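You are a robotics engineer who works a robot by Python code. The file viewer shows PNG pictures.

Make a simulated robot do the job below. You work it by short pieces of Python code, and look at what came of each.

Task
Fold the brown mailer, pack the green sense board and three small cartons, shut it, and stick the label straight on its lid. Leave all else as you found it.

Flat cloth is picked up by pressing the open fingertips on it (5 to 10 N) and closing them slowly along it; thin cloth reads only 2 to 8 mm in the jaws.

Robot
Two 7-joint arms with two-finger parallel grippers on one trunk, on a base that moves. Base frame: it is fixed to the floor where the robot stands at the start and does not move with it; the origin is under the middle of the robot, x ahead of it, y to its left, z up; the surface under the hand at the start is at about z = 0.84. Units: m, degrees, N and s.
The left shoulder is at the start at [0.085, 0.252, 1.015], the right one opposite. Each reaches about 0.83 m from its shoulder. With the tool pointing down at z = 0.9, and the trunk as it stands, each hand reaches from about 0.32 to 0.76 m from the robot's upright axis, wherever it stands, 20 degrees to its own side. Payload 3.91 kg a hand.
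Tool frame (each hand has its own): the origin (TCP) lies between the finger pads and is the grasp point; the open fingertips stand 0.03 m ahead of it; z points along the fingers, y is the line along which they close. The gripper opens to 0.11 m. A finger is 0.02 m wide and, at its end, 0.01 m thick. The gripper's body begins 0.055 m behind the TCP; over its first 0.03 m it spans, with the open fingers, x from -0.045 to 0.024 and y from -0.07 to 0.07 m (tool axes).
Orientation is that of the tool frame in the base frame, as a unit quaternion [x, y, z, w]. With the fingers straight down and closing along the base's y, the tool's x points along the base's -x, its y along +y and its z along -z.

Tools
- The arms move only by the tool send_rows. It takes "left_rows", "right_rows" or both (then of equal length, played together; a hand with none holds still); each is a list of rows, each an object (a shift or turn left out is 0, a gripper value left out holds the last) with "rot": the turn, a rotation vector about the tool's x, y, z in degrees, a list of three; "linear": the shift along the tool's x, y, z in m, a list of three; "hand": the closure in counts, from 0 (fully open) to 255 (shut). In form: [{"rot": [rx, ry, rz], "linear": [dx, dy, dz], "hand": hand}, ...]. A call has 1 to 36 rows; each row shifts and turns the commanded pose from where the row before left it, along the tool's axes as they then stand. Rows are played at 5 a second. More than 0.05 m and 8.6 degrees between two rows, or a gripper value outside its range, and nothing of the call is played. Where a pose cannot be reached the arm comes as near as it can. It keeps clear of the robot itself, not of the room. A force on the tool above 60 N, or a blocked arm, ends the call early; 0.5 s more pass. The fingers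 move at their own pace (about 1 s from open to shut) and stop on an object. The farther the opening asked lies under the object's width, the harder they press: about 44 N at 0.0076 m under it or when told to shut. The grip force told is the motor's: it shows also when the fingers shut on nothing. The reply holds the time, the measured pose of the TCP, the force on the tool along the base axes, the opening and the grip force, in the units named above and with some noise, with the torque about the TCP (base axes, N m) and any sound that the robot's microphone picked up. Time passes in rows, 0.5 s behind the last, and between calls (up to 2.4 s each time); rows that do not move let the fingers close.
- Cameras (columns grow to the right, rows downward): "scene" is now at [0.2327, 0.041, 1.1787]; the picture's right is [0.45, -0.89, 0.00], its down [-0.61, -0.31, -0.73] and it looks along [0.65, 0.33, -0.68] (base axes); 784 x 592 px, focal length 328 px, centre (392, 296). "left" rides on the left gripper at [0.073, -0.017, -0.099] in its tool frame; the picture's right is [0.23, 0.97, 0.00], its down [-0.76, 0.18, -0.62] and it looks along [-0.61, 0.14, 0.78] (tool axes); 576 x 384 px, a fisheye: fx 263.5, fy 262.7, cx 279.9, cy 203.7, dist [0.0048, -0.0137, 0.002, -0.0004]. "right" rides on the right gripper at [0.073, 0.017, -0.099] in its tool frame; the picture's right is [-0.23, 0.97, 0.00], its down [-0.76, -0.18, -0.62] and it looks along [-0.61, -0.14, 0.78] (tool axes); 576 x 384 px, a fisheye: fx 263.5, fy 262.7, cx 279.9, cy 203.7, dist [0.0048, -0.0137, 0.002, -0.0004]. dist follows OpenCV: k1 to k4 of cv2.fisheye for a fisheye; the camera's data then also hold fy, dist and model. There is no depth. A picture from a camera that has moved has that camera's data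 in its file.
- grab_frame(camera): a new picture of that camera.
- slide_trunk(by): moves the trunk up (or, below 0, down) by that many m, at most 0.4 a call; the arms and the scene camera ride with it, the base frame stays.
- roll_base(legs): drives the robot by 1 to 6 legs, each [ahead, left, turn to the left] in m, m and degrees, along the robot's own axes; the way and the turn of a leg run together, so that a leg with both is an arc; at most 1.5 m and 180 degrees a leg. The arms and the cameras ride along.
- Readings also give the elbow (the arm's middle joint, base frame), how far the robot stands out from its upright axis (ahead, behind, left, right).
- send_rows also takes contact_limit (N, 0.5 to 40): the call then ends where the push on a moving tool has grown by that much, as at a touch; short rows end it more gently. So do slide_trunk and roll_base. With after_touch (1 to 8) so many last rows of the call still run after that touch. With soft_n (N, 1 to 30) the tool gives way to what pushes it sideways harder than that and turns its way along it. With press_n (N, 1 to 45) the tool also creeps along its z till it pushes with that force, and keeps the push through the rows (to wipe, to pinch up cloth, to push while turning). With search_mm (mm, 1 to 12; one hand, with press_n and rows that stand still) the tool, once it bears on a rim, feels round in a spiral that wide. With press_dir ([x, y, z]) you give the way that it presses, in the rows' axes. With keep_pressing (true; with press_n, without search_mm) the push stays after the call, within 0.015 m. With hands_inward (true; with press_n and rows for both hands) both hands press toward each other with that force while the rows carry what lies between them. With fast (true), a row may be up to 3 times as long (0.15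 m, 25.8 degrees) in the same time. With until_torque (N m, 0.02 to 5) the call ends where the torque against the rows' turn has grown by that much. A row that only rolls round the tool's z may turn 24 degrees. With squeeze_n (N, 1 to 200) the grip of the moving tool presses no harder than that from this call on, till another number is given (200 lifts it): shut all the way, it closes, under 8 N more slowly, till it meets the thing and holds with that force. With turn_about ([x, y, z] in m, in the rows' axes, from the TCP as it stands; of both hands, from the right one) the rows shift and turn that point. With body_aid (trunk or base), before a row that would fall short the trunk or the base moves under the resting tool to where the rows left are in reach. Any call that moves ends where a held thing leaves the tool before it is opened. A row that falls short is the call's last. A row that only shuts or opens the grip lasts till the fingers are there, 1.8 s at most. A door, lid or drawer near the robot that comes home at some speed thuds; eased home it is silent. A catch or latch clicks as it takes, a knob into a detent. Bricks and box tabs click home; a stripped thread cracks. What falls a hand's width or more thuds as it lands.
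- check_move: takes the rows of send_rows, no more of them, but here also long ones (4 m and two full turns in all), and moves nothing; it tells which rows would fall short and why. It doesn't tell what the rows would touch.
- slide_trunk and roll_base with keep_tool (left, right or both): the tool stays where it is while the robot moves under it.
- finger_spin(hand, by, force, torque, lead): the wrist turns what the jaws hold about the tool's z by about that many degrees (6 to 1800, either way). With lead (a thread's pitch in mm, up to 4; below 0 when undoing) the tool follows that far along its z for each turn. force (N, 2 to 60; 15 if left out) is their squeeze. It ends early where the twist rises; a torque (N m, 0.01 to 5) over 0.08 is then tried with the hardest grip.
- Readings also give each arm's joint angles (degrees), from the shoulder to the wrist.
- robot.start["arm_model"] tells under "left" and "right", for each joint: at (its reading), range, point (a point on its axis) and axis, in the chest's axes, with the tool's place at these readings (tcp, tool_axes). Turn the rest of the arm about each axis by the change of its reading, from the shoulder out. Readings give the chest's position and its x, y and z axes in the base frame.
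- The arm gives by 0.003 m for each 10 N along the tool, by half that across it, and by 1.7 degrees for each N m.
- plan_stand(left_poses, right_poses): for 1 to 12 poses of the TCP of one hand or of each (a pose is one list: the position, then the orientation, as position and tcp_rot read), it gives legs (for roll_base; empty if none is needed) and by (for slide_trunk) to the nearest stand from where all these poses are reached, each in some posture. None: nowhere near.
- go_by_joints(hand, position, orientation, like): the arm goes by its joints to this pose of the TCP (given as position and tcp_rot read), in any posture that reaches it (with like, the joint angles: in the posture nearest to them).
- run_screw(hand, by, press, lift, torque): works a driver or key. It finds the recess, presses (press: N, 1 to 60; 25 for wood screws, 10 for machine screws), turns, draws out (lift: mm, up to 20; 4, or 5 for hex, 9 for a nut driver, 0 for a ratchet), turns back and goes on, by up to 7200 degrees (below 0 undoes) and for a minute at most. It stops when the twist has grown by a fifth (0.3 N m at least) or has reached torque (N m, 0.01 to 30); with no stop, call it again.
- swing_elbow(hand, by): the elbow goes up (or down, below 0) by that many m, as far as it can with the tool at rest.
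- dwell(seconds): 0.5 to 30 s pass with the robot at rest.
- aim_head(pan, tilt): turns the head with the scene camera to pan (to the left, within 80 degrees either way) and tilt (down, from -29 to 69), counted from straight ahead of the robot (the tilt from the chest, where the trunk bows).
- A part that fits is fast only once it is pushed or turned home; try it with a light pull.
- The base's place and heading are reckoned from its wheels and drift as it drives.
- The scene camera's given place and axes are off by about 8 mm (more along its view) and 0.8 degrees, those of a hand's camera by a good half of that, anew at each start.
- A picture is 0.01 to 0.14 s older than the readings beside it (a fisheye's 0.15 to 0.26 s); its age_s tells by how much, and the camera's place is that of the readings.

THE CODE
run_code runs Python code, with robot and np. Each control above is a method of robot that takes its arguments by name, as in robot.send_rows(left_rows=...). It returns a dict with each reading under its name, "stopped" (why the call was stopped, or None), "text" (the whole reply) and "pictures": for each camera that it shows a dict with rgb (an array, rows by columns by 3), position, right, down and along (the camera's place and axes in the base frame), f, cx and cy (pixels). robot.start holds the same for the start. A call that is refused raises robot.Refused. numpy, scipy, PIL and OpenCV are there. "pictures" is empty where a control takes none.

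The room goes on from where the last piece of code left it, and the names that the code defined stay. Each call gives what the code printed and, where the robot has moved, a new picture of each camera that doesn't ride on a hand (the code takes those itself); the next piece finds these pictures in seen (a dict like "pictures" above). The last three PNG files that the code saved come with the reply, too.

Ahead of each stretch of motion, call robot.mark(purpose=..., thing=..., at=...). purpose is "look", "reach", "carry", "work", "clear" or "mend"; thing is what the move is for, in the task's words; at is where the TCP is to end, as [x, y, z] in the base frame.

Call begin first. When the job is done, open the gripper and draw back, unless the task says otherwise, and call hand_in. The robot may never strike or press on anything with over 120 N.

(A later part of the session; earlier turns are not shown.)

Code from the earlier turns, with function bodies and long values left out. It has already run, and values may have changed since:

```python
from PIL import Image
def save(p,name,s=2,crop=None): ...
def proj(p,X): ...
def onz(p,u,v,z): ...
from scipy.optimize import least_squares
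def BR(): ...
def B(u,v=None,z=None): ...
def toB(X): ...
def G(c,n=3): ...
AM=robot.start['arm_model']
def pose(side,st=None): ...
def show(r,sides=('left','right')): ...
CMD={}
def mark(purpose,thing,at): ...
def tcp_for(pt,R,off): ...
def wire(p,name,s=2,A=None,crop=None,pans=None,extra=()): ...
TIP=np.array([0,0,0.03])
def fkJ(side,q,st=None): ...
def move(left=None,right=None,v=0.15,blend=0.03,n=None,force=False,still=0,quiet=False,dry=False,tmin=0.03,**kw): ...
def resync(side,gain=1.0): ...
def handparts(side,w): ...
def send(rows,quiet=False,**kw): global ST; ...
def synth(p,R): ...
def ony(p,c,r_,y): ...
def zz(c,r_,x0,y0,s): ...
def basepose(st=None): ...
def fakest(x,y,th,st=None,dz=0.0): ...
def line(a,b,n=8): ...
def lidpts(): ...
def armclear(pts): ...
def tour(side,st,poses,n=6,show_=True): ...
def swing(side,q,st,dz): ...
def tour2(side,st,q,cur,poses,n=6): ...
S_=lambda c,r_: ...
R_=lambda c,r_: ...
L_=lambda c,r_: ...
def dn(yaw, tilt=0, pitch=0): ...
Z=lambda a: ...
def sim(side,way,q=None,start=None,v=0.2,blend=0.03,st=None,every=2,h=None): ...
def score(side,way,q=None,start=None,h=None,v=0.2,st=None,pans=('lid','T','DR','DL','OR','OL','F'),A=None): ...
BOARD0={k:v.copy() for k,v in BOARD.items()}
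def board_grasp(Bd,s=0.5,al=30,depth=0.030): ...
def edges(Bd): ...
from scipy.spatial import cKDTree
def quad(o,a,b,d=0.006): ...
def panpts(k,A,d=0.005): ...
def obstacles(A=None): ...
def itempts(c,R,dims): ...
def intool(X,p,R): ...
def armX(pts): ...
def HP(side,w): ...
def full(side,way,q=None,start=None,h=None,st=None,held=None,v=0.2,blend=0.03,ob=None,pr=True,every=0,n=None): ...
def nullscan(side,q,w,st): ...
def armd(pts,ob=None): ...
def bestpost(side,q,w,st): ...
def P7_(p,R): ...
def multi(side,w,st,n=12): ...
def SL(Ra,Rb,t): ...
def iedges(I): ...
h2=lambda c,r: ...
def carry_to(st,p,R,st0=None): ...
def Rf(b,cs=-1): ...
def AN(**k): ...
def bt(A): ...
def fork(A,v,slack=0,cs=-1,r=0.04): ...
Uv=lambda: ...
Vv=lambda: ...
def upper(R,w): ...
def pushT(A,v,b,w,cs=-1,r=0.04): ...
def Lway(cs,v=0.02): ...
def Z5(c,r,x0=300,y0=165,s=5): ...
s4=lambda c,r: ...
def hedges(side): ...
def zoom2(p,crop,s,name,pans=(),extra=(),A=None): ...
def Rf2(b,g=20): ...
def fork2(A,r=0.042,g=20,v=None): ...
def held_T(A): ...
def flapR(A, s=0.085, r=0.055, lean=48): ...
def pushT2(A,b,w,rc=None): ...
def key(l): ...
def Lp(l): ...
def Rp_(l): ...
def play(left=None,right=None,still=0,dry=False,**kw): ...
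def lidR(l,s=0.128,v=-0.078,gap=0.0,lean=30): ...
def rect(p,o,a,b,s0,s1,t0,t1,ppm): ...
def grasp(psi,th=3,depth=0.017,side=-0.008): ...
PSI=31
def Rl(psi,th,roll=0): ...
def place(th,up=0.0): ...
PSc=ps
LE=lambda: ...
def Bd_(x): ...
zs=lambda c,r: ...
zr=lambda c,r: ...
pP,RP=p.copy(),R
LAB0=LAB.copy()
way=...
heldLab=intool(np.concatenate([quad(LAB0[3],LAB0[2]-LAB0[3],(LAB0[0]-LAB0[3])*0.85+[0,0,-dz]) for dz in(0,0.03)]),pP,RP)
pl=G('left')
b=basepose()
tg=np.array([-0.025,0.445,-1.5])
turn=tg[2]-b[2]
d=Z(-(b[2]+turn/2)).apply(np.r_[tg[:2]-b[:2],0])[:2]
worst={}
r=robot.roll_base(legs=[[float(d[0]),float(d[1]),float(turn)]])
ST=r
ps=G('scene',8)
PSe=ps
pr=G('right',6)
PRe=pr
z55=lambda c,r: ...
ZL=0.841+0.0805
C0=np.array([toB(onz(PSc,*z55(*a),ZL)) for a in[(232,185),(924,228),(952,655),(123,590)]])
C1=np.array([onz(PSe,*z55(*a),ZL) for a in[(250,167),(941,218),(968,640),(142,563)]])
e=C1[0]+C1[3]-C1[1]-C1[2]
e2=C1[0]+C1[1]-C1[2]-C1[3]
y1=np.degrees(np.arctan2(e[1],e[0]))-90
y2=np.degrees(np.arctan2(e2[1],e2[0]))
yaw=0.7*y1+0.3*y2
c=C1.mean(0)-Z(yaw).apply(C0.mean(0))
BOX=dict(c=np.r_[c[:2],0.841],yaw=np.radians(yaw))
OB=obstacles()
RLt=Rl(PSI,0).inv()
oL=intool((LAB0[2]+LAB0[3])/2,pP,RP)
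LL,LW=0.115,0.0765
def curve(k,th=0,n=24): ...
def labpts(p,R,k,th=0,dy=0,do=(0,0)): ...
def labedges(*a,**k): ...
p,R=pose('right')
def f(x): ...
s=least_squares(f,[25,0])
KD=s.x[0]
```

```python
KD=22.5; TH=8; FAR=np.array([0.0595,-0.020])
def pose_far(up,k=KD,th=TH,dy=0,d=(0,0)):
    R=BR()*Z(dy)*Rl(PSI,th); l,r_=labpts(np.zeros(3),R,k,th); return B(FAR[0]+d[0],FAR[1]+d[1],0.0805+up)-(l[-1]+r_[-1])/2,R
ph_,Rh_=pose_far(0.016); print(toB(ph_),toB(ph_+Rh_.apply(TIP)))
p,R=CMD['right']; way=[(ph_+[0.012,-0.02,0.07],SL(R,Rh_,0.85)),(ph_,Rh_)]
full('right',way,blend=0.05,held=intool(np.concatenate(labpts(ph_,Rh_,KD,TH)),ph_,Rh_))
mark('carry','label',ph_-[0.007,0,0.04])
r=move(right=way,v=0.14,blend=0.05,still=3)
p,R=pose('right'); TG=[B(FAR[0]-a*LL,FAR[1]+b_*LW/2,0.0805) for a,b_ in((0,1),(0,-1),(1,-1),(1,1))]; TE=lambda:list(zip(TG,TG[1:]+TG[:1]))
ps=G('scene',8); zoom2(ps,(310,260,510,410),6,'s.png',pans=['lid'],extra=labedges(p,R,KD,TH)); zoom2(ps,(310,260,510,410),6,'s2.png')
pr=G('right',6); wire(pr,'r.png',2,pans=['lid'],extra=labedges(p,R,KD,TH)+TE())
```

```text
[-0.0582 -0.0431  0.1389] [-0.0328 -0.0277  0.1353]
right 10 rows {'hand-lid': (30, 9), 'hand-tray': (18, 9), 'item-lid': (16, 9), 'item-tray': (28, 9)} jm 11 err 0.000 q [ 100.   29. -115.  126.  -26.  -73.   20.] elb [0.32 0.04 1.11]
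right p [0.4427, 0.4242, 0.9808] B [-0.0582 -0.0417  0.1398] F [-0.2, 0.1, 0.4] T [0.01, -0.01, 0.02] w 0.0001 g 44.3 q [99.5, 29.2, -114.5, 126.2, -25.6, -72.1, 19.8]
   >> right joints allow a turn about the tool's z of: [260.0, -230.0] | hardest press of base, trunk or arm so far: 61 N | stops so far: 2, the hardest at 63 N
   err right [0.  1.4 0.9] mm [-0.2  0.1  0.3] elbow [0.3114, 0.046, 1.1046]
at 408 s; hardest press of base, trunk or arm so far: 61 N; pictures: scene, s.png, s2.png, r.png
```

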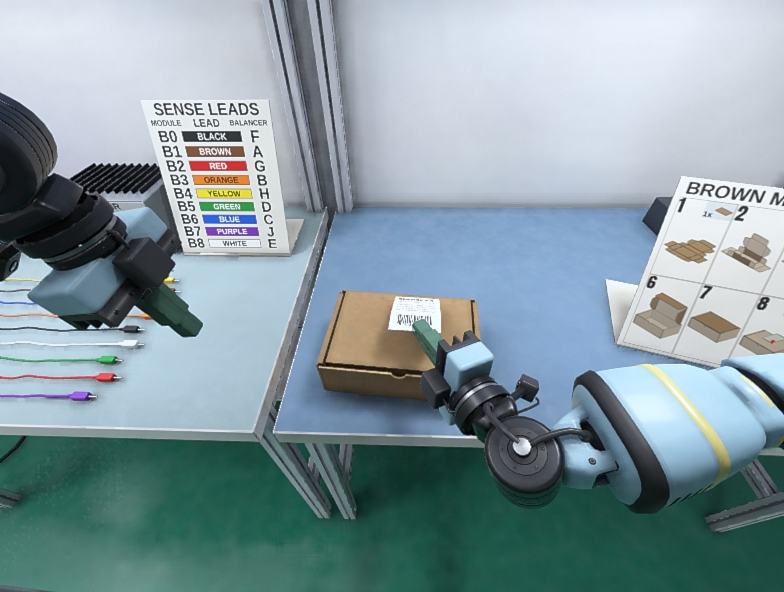

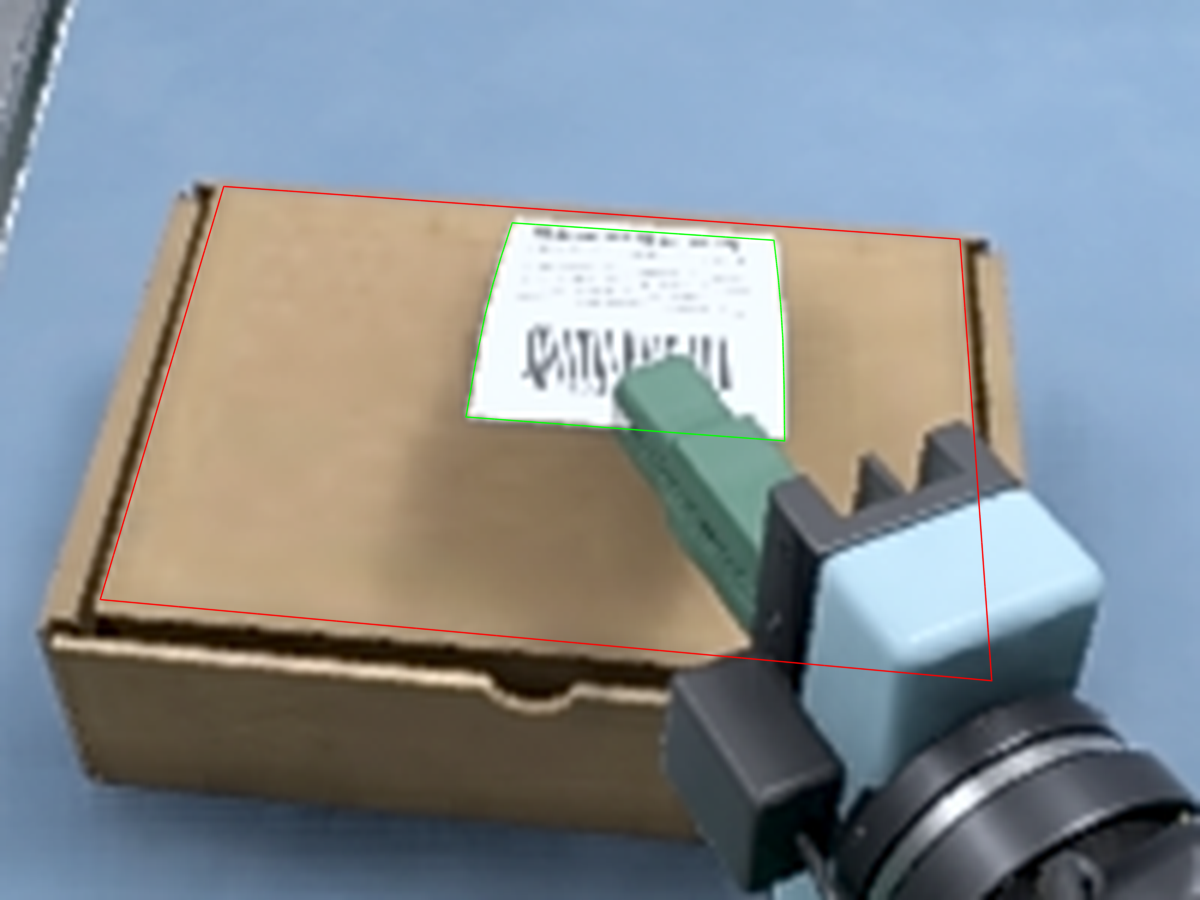

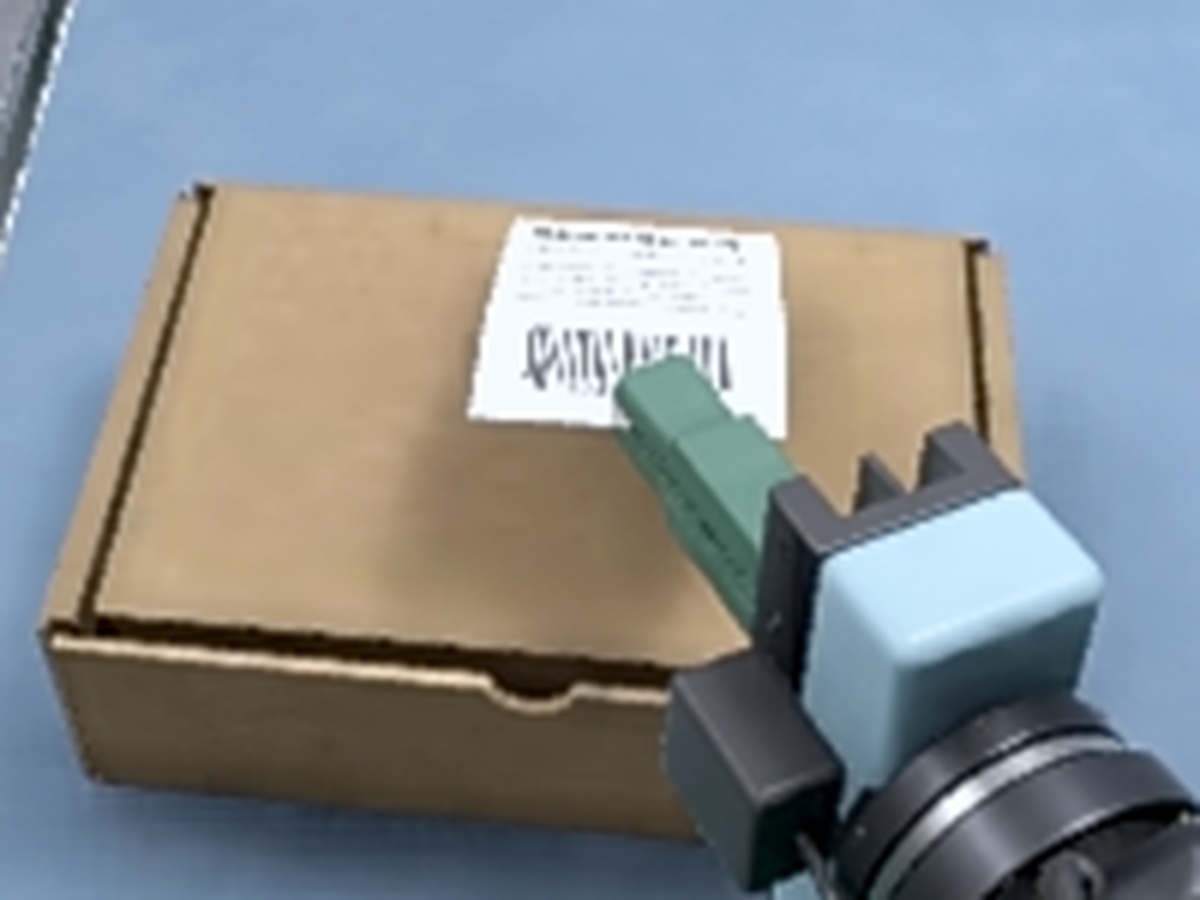

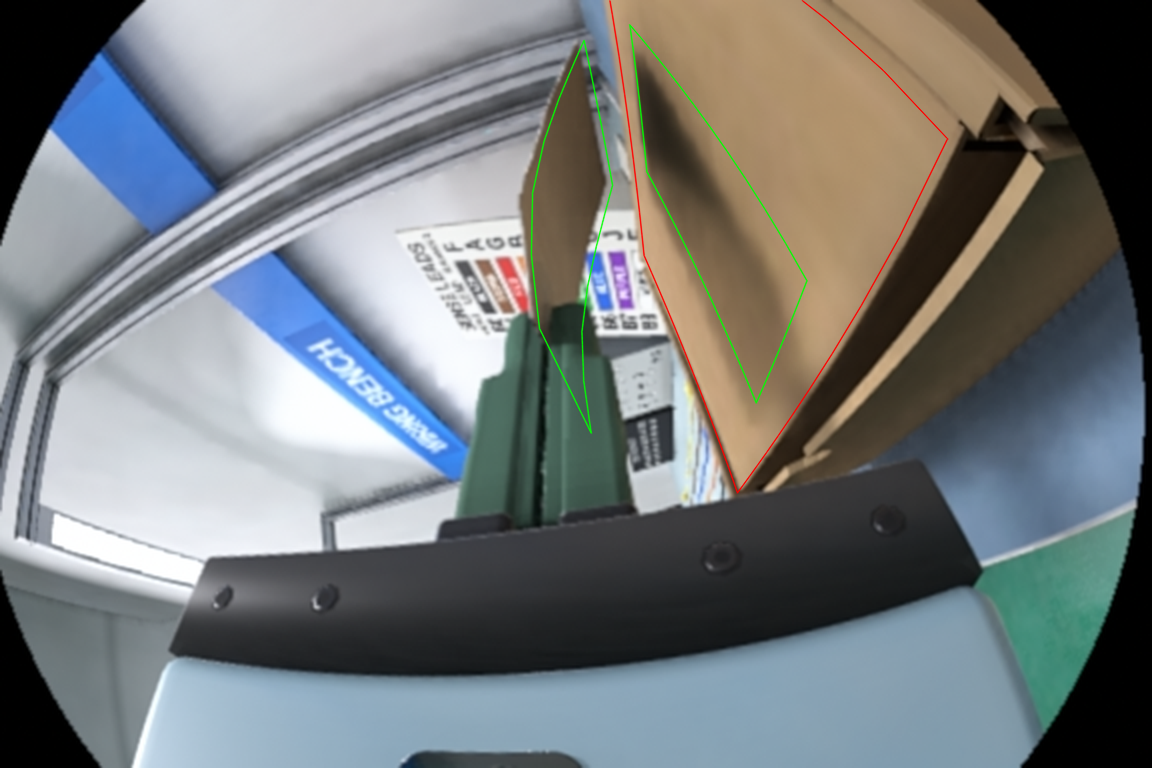

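```python
import inspect
ps=G('scene',4); pr_=G('right',3); pl_=G('left',3)
Image.fromarray(ps['rgb']).resize((1568,1184),Image.LANCZOS).save('s.png')
Image.fromarray(pr_['rgb']).resize((1152,768),Image.LANCZOS).save('r.png')
Image.fromarray(pl_['rgb']).resize((1152,768),Image.LANCZOS).save('l.png')
```

```text
at 408 s; hardest press of base, trunk or arm so far: 61 N; pictures: s.png, r.png, l.png
```

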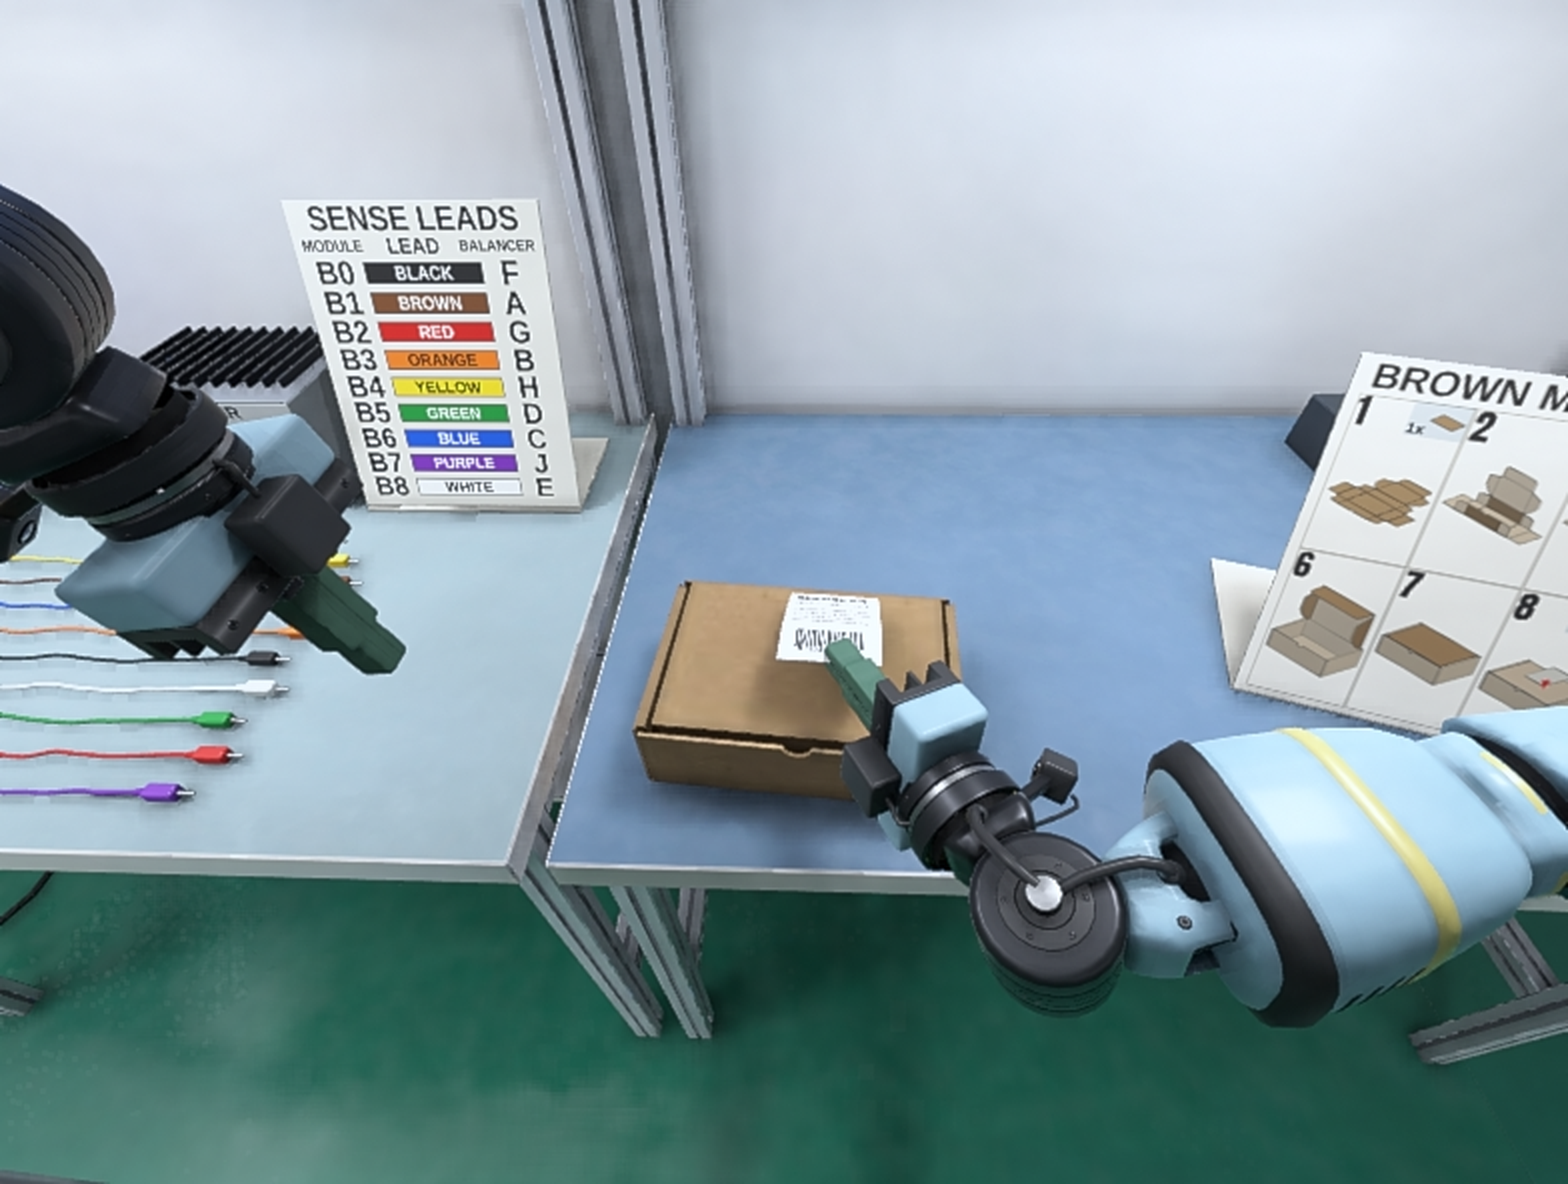

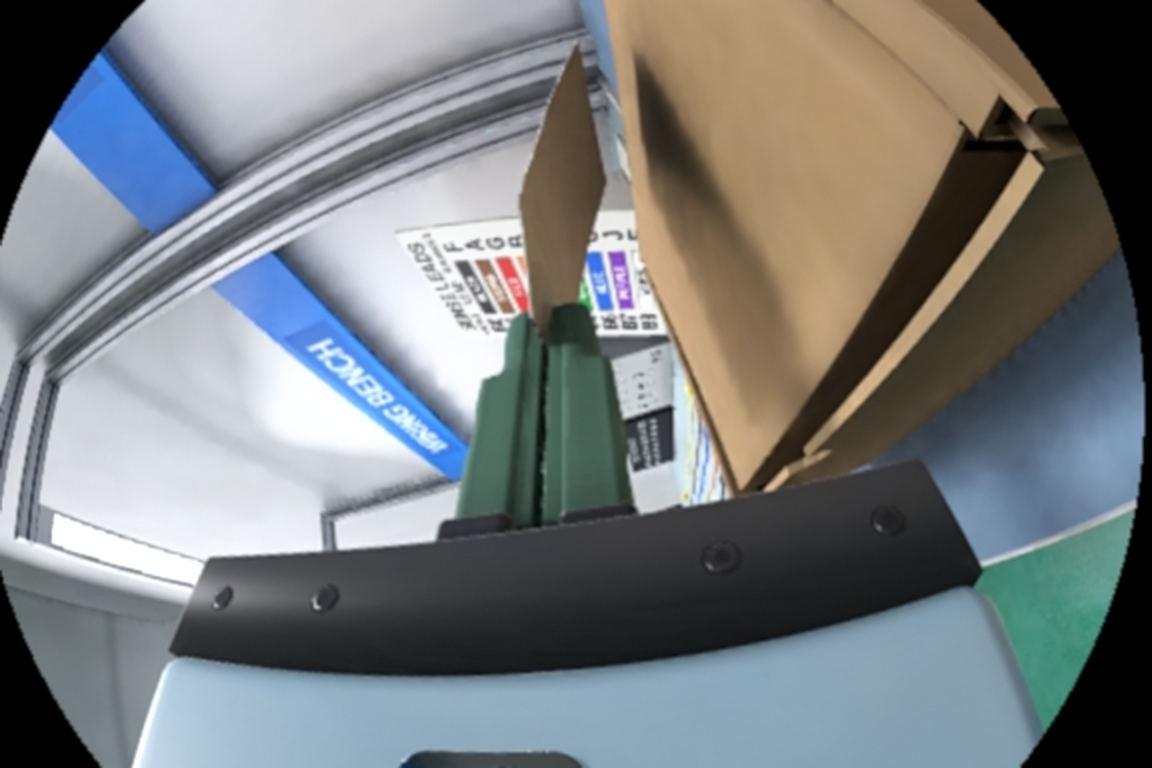

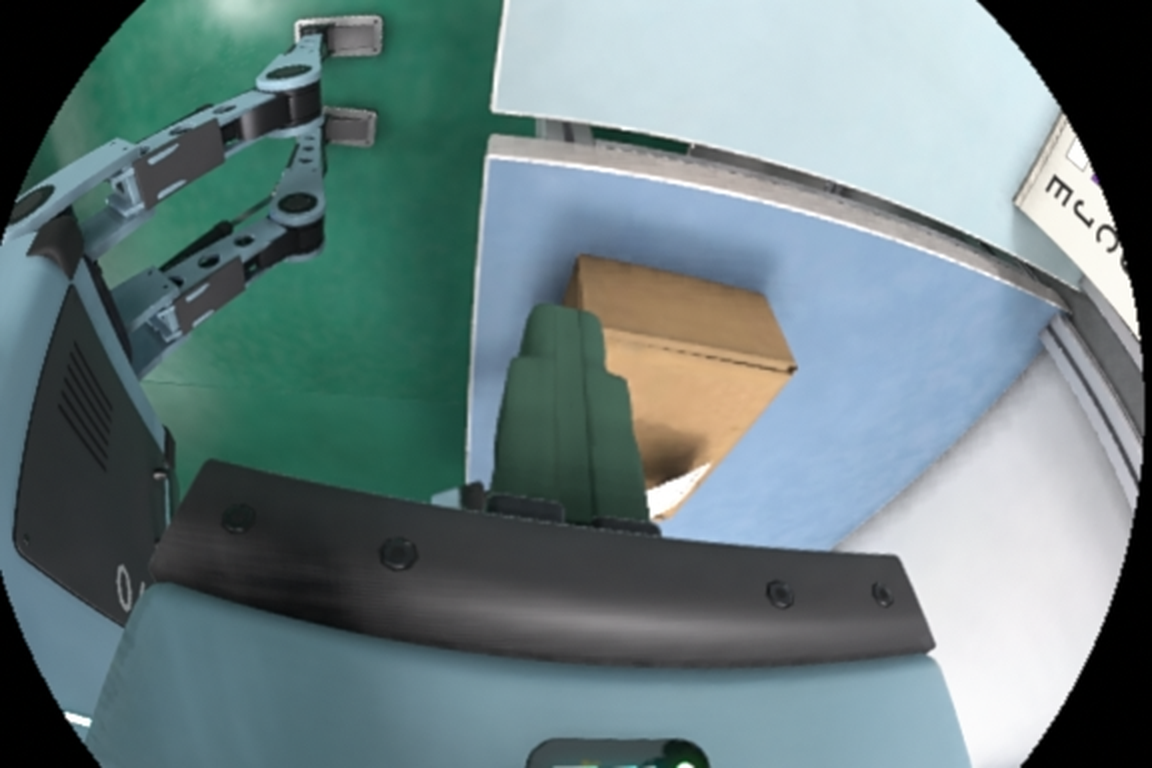

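```python
p,R=pose('right'); print(toB(p), toB(CMD['right'][0]), toB(p+R.apply(TIP)))
l,r_=labpts(p,R,KD,TH); print(toB((l+r_)/2).round(4))
p0,R0=pose_far(0); print(toB(p0), toB(p0+R0.apply(TIP)))
zoom2(ps,(300,260,500,420),6,'z.png',extra=labedges(p,R,KD,TH)+TE())
print(ST['text'])
```

```text
[-0.0582 -0.0417  0.1398] [-0.0582 -0.0426  0.1392] [-0.0328 -0.0261  0.1361]
[[-0.0469 -0.0185  0.1381]
 [-0.042  -0.0185  0.1374]
 [-0.037  -0.0185  0.1367]
 [-0.0321 -0.0184  0.136 ]
 [-0.0271 -0.0184  0.1353]
 [-0.0222 -0.0184  0.1344]
 [-0.0173 -0.0184  0.1333]
 [-0.0125 -0.0184  0.132 ]
 [-0.0077 -0.0183  0.1305]
 [-0.003  -0.0183  0.1288]
 [ 0.0016 -0.0183  0.127 ]
 [ 0.0062 -0.0183  0.125 ]
 [ 0.0108 -0.0183  0.1229]
 [ 0.0153 -0.0182  0.1208]
 [ 0.0198 -0.0182  0.1186]
 [ 0.0242 -0.0182  0.1163]
 [ 0.0286 -0.0182  0.1139]
 [ 0.0331 -0.0182  0.1116]
 [ 0.0374 -0.0182  0.1092]
 [ 0.0418 -0.0182  0.1068]
 [ 0.0462 -0.0181  0.1044]
 [ 0.0506 -0.0181  0.1019]
 [ 0.0549 -0.0181  0.0995]
 [ 0.0593 -0.0181  0.0971]]
[-0.0582 -0.0431  0.1229] [-0.0328 -0.0277  0.1193]
time_s: 408.4
left_position: [0.3789, 0.7093, 1.082]
left_tcp_rot: [0.712, 0.693, -0.046, 0.102]
left_force: [0.2, 0.6, -0.8]
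left_mean force: [-0.02, 0.18, 0.09]
left_torque: [-0.02, -0.01, 0.0]
left_width: 0.0001
left_grip_force: 33.2
left_joint angles: [109.4, 68.6, -71.2, 125.4, 101.7, -91.3, -32.6]
left_elbow: [0.1836, 0.9907, 1.187]
right_position: [0.4427, 0.4242, 0.9808]
right_tcp_rot: [0.633, -0.401, 0.314, -0.583]
right_force: [-0.2, 0.1, 0.4]
right_mean force: [-0.21, -0.13, 0.07]
right_torque: [0.01, -0.01, 0.02]
right_width: 0.0001
right_grip_force: 44.3
right_joint angles: [99.5, 29.2, -114.5, 126.2, -25.6, -72.1, 19.8]
right_elbow: [0.3114, 0.046, 1.1046]
right joints allow a turn about the tool's z of: [260.0, -230.0]
trunk travel left (down, up): [-0.442, 0.072]
robot x, y, heading: [-0.023, 0.4397, -1.0]
stands out: [0.497, 0.28, 0.623, 0.462]
chest position: [0.0078, 0.4405, 1.1906]
chest axes: [[0.9291, -0.015, -0.3695], [0.0161, 0.9999, 0.0], [0.3695, -0.006, 0.9292]]
head pan, tilt: [4.9, 44.9]
hardest press of base, trunk or arm so far: 61 N
stops so far: 2, the hardest at 63 N
at 408 s; hardest press of base, trunk or arm so far: 61 N; pictures: z.png
```

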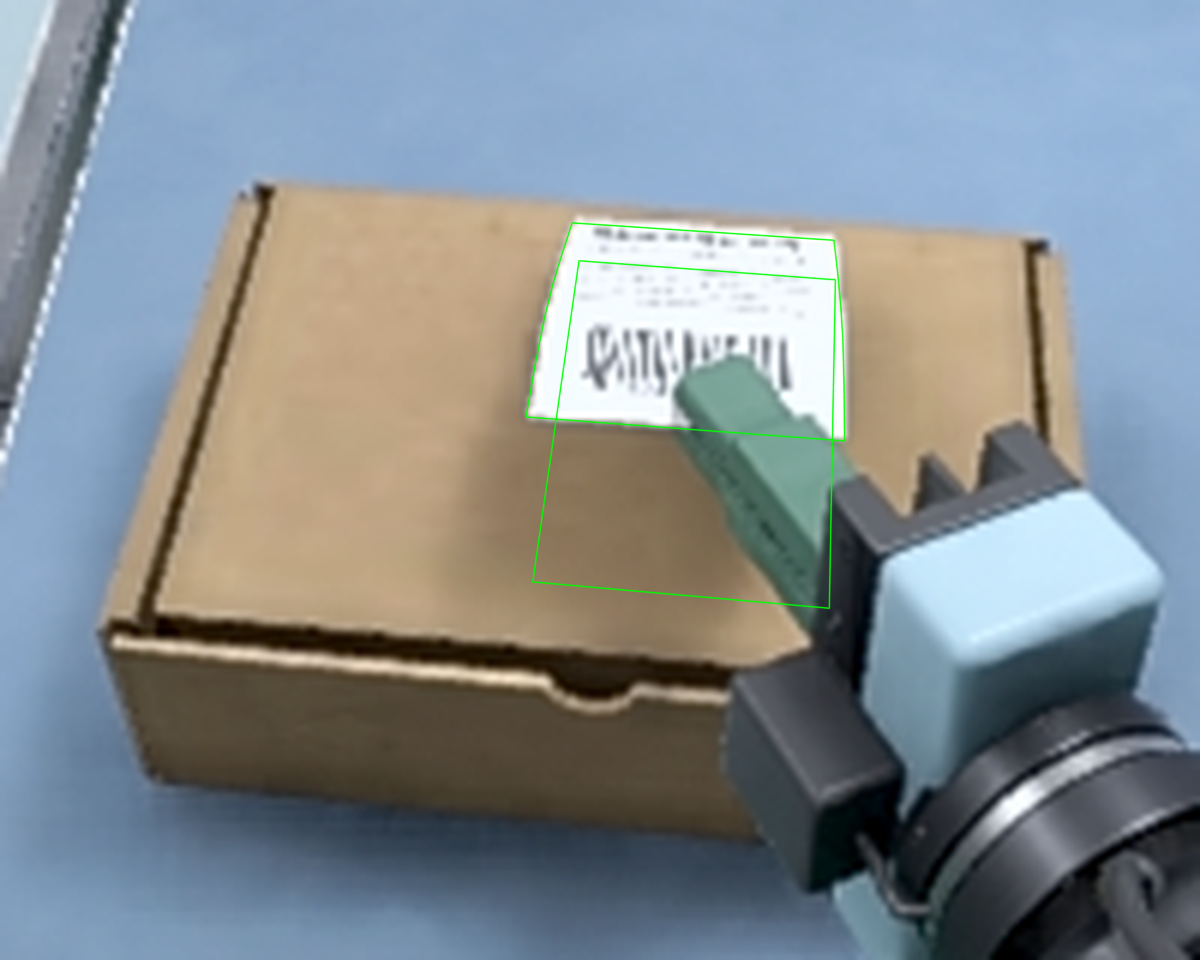

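```python
OB=obstacles()
p0,R0=pose_far(0); tip0=toB(p0+R0.apply(TIP))
def Rtip(u,z): return (tcp_for(B(u,tip0[1],z),R0,TIP),R0,255)
wayR=[Rtip(tip0[0],tip0[2]),Rtip(-0.0365,0.108),Rtip(-0.0392,0.0975)]
full('right',wayR,v=0.05,blend=0.004)
pe,Re,_=wayR[-1]
for nm,pts in handparts('right',0).items():
    X=toB(pe+Re.apply(pts)); ins=(X[:,0]>-0.086)&(np.abs(X[:,1])<0.125)
    print(nm, 'zmin over box', X[ins,2].min().round(4) if ins.any() else None, 'umax below rim', X[X[:,2]<0.082,0].max().round(4) if (X[:,2]<0.082).any() else None,'zmin',X[:,2].min().round(3))
HR=pe+Re.apply(np.concatenate(list(handparts('right',0).values()))); TR=cKDTree(HR)
for yaw in(0,-90,-180):
    RL=BR()*dn(yaw)
    Lp=lambda u,z,v=-0.02,h=255:(tcp_for(B(u,v,0.0805+z),RL,TIP),RL,h)
    print('yaw',yaw)
    way=[Lp(0.035,0.05),Lp(0.035,0.0),Lp(0.05,0),Lp(-0.05,0)]
    full('left',way,every=0)
    for u in(0.04,0.02,0.0):
        p_,R_,_=Lp(u,0); print('   u',u,{nm:int(1e3*TR.query(p_+R_.apply(pts))[0].min()) for nm,pts in handparts('left',0).items()})
    try: move(left=way[:2],right=wayR,dry=True)
    except Exception as e: print(e)
print(AM['left']['range'])
```

```text
right 5 rows {'hand-lid': (5, 4), 'hand-tray': (8, 4)} jm 18 err 0.000 q [  95.   28. -117.  123.  -32.  -72.   22.] elb [0.31 0.05 1.08]
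f+ zmin over box 0.0845 umax below rim None zmin 0.085
f- zmin over box 0.0968 umax below rim None zmin 0.097
body zmin over box None umax below rim -0.1034 zmin 0.037
cam zmin over box None umax below rim -0.0995 zmin 0.064
wrist zmin over box None umax below rim -0.1639 zmin 0.064
yaw 0
left 18 rows {'hand-lid': (2, 16), 'hand-tray': (22, 17)} jm 19 err 0.000 q [104.  14. -88.  92.  83. -91.  76.] elb [0.36 0.74 1.14]
   u 0.04 {'f+': 64, 'f-': 62, 'body': 76, 'cam': 55, 'wrist': 122}
   u 0.02 {'f+': 45, 'f-': 42, 'body': 65, 'cam': 42, 'wrist': 107}
   u 0.0 {'f+': 27, 'f-': 23, 'body': 59, 'cam': 29, 'wrist': 93}
  arm left table 0.229 board 0.387 q [105.   7. -87.  67.  83. -90.  59.] elbow [0.363 0.697 1.148] maxerr 0.0000
  hand-board 0.340
  arm right table 0.092 board 0.257 q [  95.   28. -117.  123.  -32.  -72.   22.] elbow [0.309 0.048 1.082] maxerr 0.0000
  hand-board 0.285
20 rows; every row is in reach
yaw -90
left 16 rows {'hand-lid': (2, 15), 'hand-tray': (22, 15)} jm 20 err 0.000 q [104.  14. -88.  92.  83. -91. -14.] elb [0.36 0.74 1.14]
   u 0.04 {'f+': 72, 'f-': 57, 'body': 56, 'cam': 129, 'wrist': 122}
   u 0.02 {'f+': 53, 'f-': 37, 'body': 47, 'cam': 122, 'wrist': 107}
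   u 0.0 {'f+': 33, 'f-': 18, 'body': 30, 'cam': 117, 'wrist': 92}
  arm left table 0.229 board 0.387 q [105.   7. -87.  67.  84. -89. -31.] elbow [0.363 0.697 1.148] maxerr 0.0001
  hand-board 0.357
  arm right table 0.092 board 0.257 q [  95.   28. -117.  123.  -32.  -72.   22.] elbow [0.309 0.048 1.082] maxerr 0.0000
  hand-board 0.285
16 rows; every row is in reach
yaw -180
left 19 rows {'hand-lid': (2, 18), 'hand-tray': (22, 18)} jm 20 err 0.000 q [ 104.   14.  -87.   92.   83.  -91. -104.] elb [0.36 0.74 1.14]
   u 0.04 {'f+': 62, 'f-': 64, 'body': 65, 'cam': 171, 'wrist': 121}
   u 0.02 {'f+': 42, 'f-': 45, 'body': 58, 'cam': 156, 'wrist': 107}
   u 0.0 {'f+': 23, 'f-': 27, 'body': 44, 'cam': 142, 'wrist': 92}
  arm left table 0.229 board 0.387 q [ 105.    7.  -87.   67.   83.  -90. -121.] elbow [0.363 0.697 1.147] maxerr 0.0002
  hand-board 0.343
  arm right table 0.092 board 0.257 q [  95.   28. -117.  123.  -32.  -72.   22.] elbow [0.309 0.048 1.082] maxerr 0.0000
  hand-board 0.285
20 rows; every row is in reach
[[-66.0, 170.0], [-23.0, 147.0], [-147.0, 147.0], [2.0, 144.0], [-164.0, 164.0], [-115.0, 115.0], [-172.0, 172.0]]
at 408 s; hardest press of base, trunk or arm so far: 61 N; pictures: scene
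```

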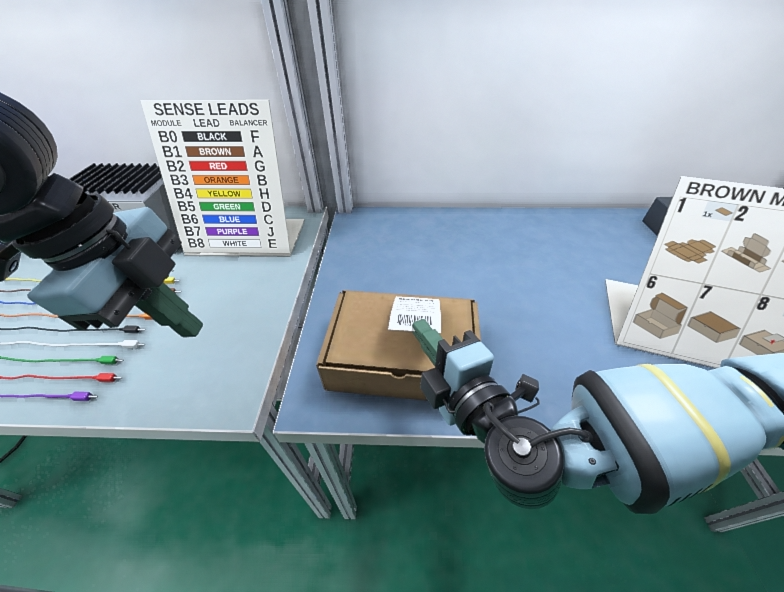

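```python
RLf=BR()*dn(-180)
def Lp(u,z,v=-0.02,h=255): return (tcp_for(B(u,v,0.0805+z),RLf,TIP),RLf,h)
mark('carry','label',wayR[-1][0])
r=move(left=[Lp(0.04,0.045)],right=wayR,v=0.17,blend=0.004,still=2)
ps=G('scene',4); pr_=G('right',3); pl_=G('left',3)
zoom2(ps,(300,260,500,420),6,'z.png',extra=TE())
wire(pr_,'r.png',2,pans=[],extra=TE()); wire(pl_,'l.png',2,pans=[],extra=TE())
```

```text
left p [0.5407, 0.4429, 0.9976] B [ 0.039  -0.0193  0.1566] F [-0.9, 0.4, 0.1] T [-0.06, 0.01, -0.04] w 0.0001 g 33.6 q [109.0, 6.8, -84.2, 67.1, 85.2, -94.1, -121.3]
right p [0.4363, 0.4228, 0.942] B [-0.0645 -0.0433  0.101 ] F [0.1, -1.0, 0.2] T [0.03, 0.01, -0.05] w 0.0001 g 44.1 q [95.5, 28.4, -117.3, 122.8, -31.5, -72.3, 22.4]
   >> left joints allow a turn about the tool's z of: [50.0, -290.0] | right joints allow a turn about the tool's z of: [260.0, -220.0] | hardest press of base, trunk or arm so far: 61 N | stops so far: 2, the hardest at 63 N
   err left [-1.   0.7  1.1] mm [ 0.1 -0.   0. ] elbow [0.3651, 0.6968, 1.17]
   err right [ 0.1 -0.2 -0.1] mm [-0.2  0.1  0.3] elbow [0.3101, 0.0463, 1.084]
at 412 s; hardest press of base, trunk or arm so far: 61 N; pictures: scene, z.png, r.png, l.png
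```

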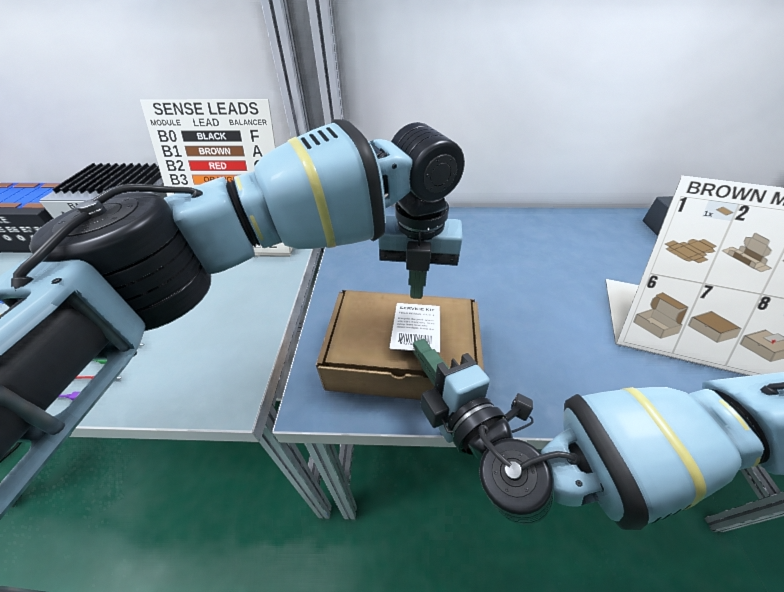

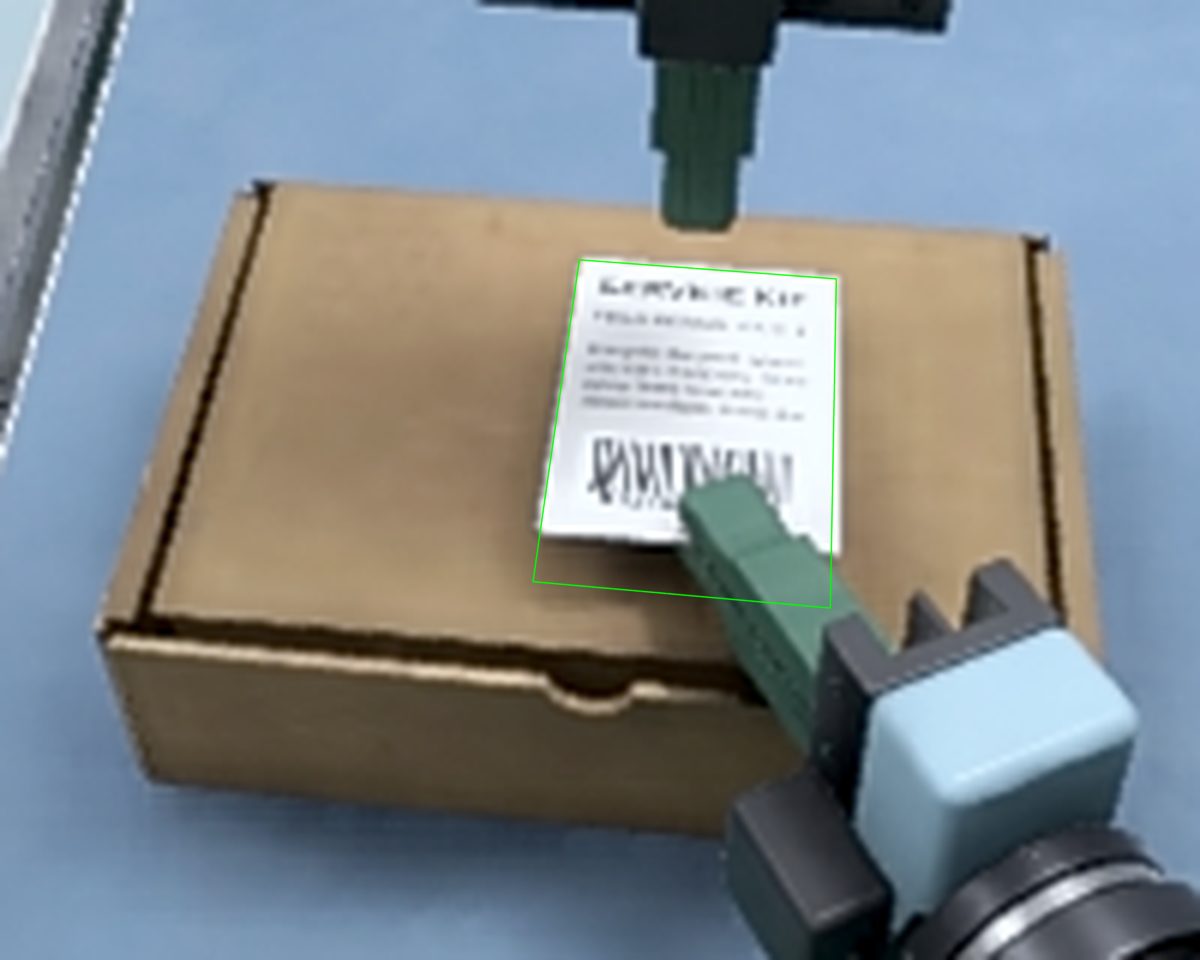

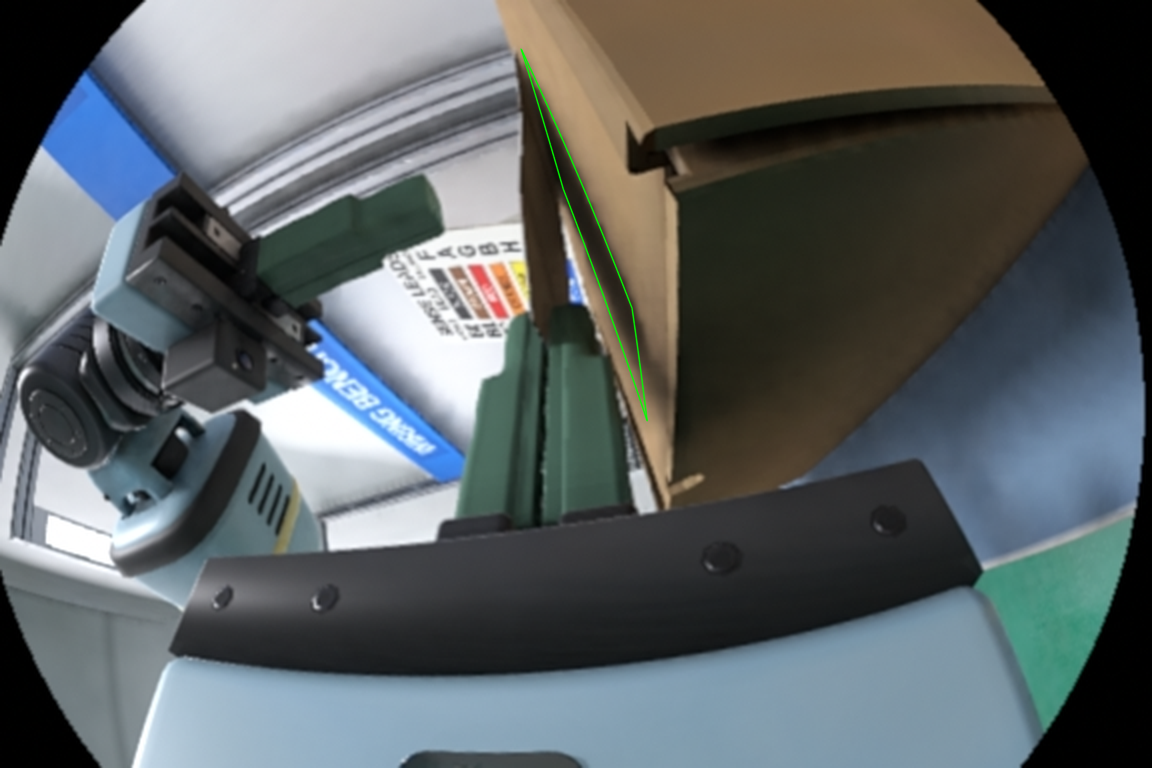

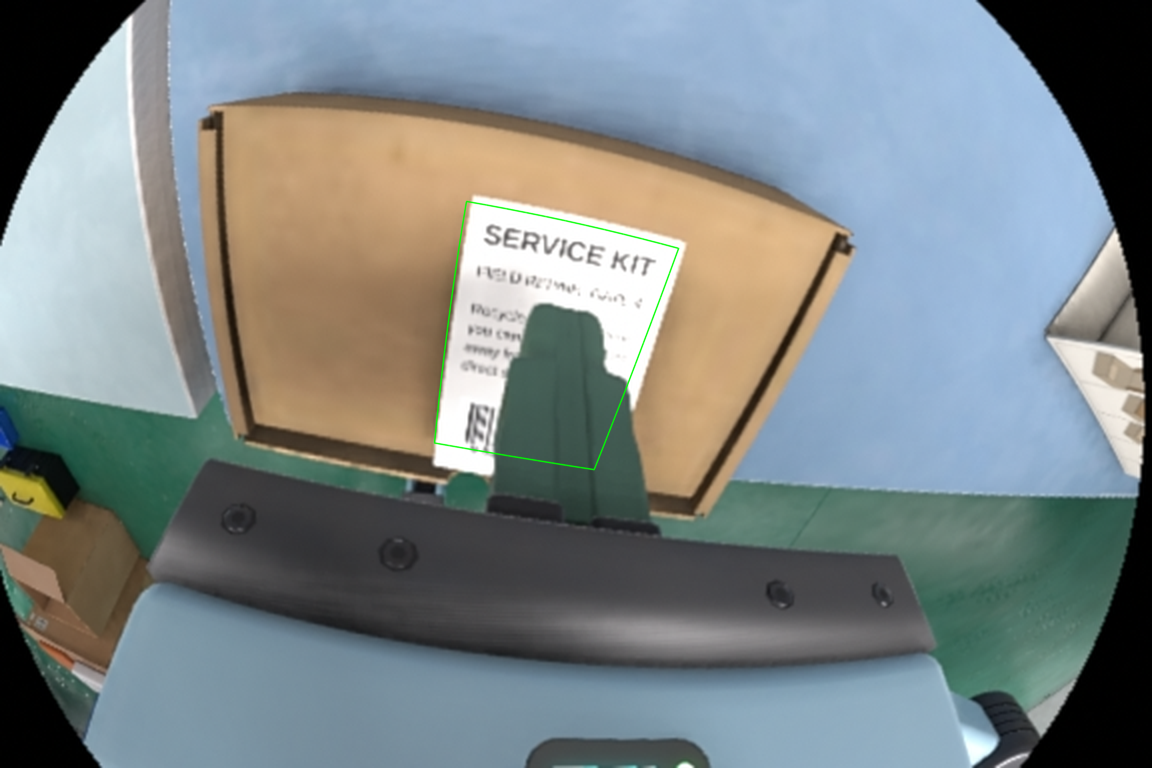

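```python
mark('work','label',Lp(0.05,0)[0])
r=move(left=[Lp(0.039,0.008)],v=0.08,quiet=True)
r=move(left=[Lp(0.039,-0.004)],v=0.02,contact_limit=3)
print(toB(pose('left')[0]+pose('left')[1].apply(TIP)))
d=CMD['left'][1].inv().apply(BR().apply([0.003,0,0]))
r=send({'left_rows':[{'linear':[0,0,0]}]*3+[{'linear':[float(a) for a in d]}]*4},press_n=8,keep_pressing=True); resync('left')
print(r['text'][:900])
ps=G('scene',4); pr_=G('right',3); pl_=G('left',3)
zoom2(ps,(300,260,500,420),6,'z.png',extra=TE())
wire(pr_,'r.png',2,pans=[],extra=TE()); wire(pl_,'l.png',2,pans=[],extra=TE())
```

```text
STOPPED: stopped in row 4 (left hand): the force on the tool changed by as much as was asked; the commanded pose now lies on the row's line, as far along as the tool got
left p [0.5427, 0.4433, 0.9515] B [ 0.041  -0.0188  0.1105] F [-0.6, 0.0, 0.5] T [-0.01, 0.0, -0.01] w 0.0001 g 33.4 q [105.6, 6.7, -87.1, 66.4, 83.4, -89.6, -121.6]
   >> left joints allow a turn about the tool's z of: [50.0, -310.0] | hardest press of base, trunk or arm so far: 61 N | stops so far: 2, the hardest at 63 N | stopped in row 4 (left hand): the force on the tool changed by as much as was asked; the commanded pose now lies on the row's line, as far along as the tool got
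   err left [2.  1.2 4. ] mm [ 0.1 -0.   0. ] elbow [0.3634, 0.6957, 1.1502]
[ 0.041  -0.0187  0.0805]
left p [0.5523, 0.4412, 0.9516] B [ 0.0507 -0.0205  0.1106] F [-4.7, 0.4, 6.5] T [-0.02, 0.12, -0.06] w 0.0001 g 34.2 q [105.6, 5.0, -86.8, 62.0, 83.4, -89.6, -124.5]
   >> left joints allow a turn about the tool's z of: [40.0, -300.0] | hardest press of base, trunk or arm so far: 61 N | stops so far: 2, the hardest at 63 N
time_s: 416.4
left_position: [0.5523, 0.4412, 0.9516]
left_tcp_rot: [1.0, -0.02, -0.003, 0.0]
left_force: [-4.7, 0.4, 6.5]
left_still pressing with: 8
left_torque: [-0.02, 0.12, -0.06]
left_width: 0.0001
left_grip_force: 34.2
left_joint angles: [105.6, 5.0, -86.8, 62.0, 83.4, -89.6, -124.5]
left_elbow: [0.3621, 0.6841, 1.1477]
right_position: [0.4367, 0.423, 0.942]
right_tcp_rot: [0.633, -0.402, 0.314, -0.583]
right_force: [3.8, 0.4, -1.2]
right_torque: [0.05, 0.04, -0.03]
right_width: 0.0001
right_grip_force: 43.9
right_joint angles: [95.5, 28.3, -117.2, 122.7, -31.4, -72.2, 22.4]
right_elbow: [0.3113, 0.0482, 1.0843]
left joints allow a turn about the tool's z of: [40.0, -300.0]
trunk travel left (down, up): [-0.442, 0.073]
robot x, y, heading: [-0.0229, 0.4397, -1.0]
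stands out: [0.676, 0.28, 0.32, 0.459]
chest position: [0.01, 0.441, 1.1895]
chest axes: [[0.9281, -0.015, -0.372], [0.
at 416 s; hardest press of base, trunk or arm so far: 61 N; pictures: scene, z.png, r.png, l.png
```

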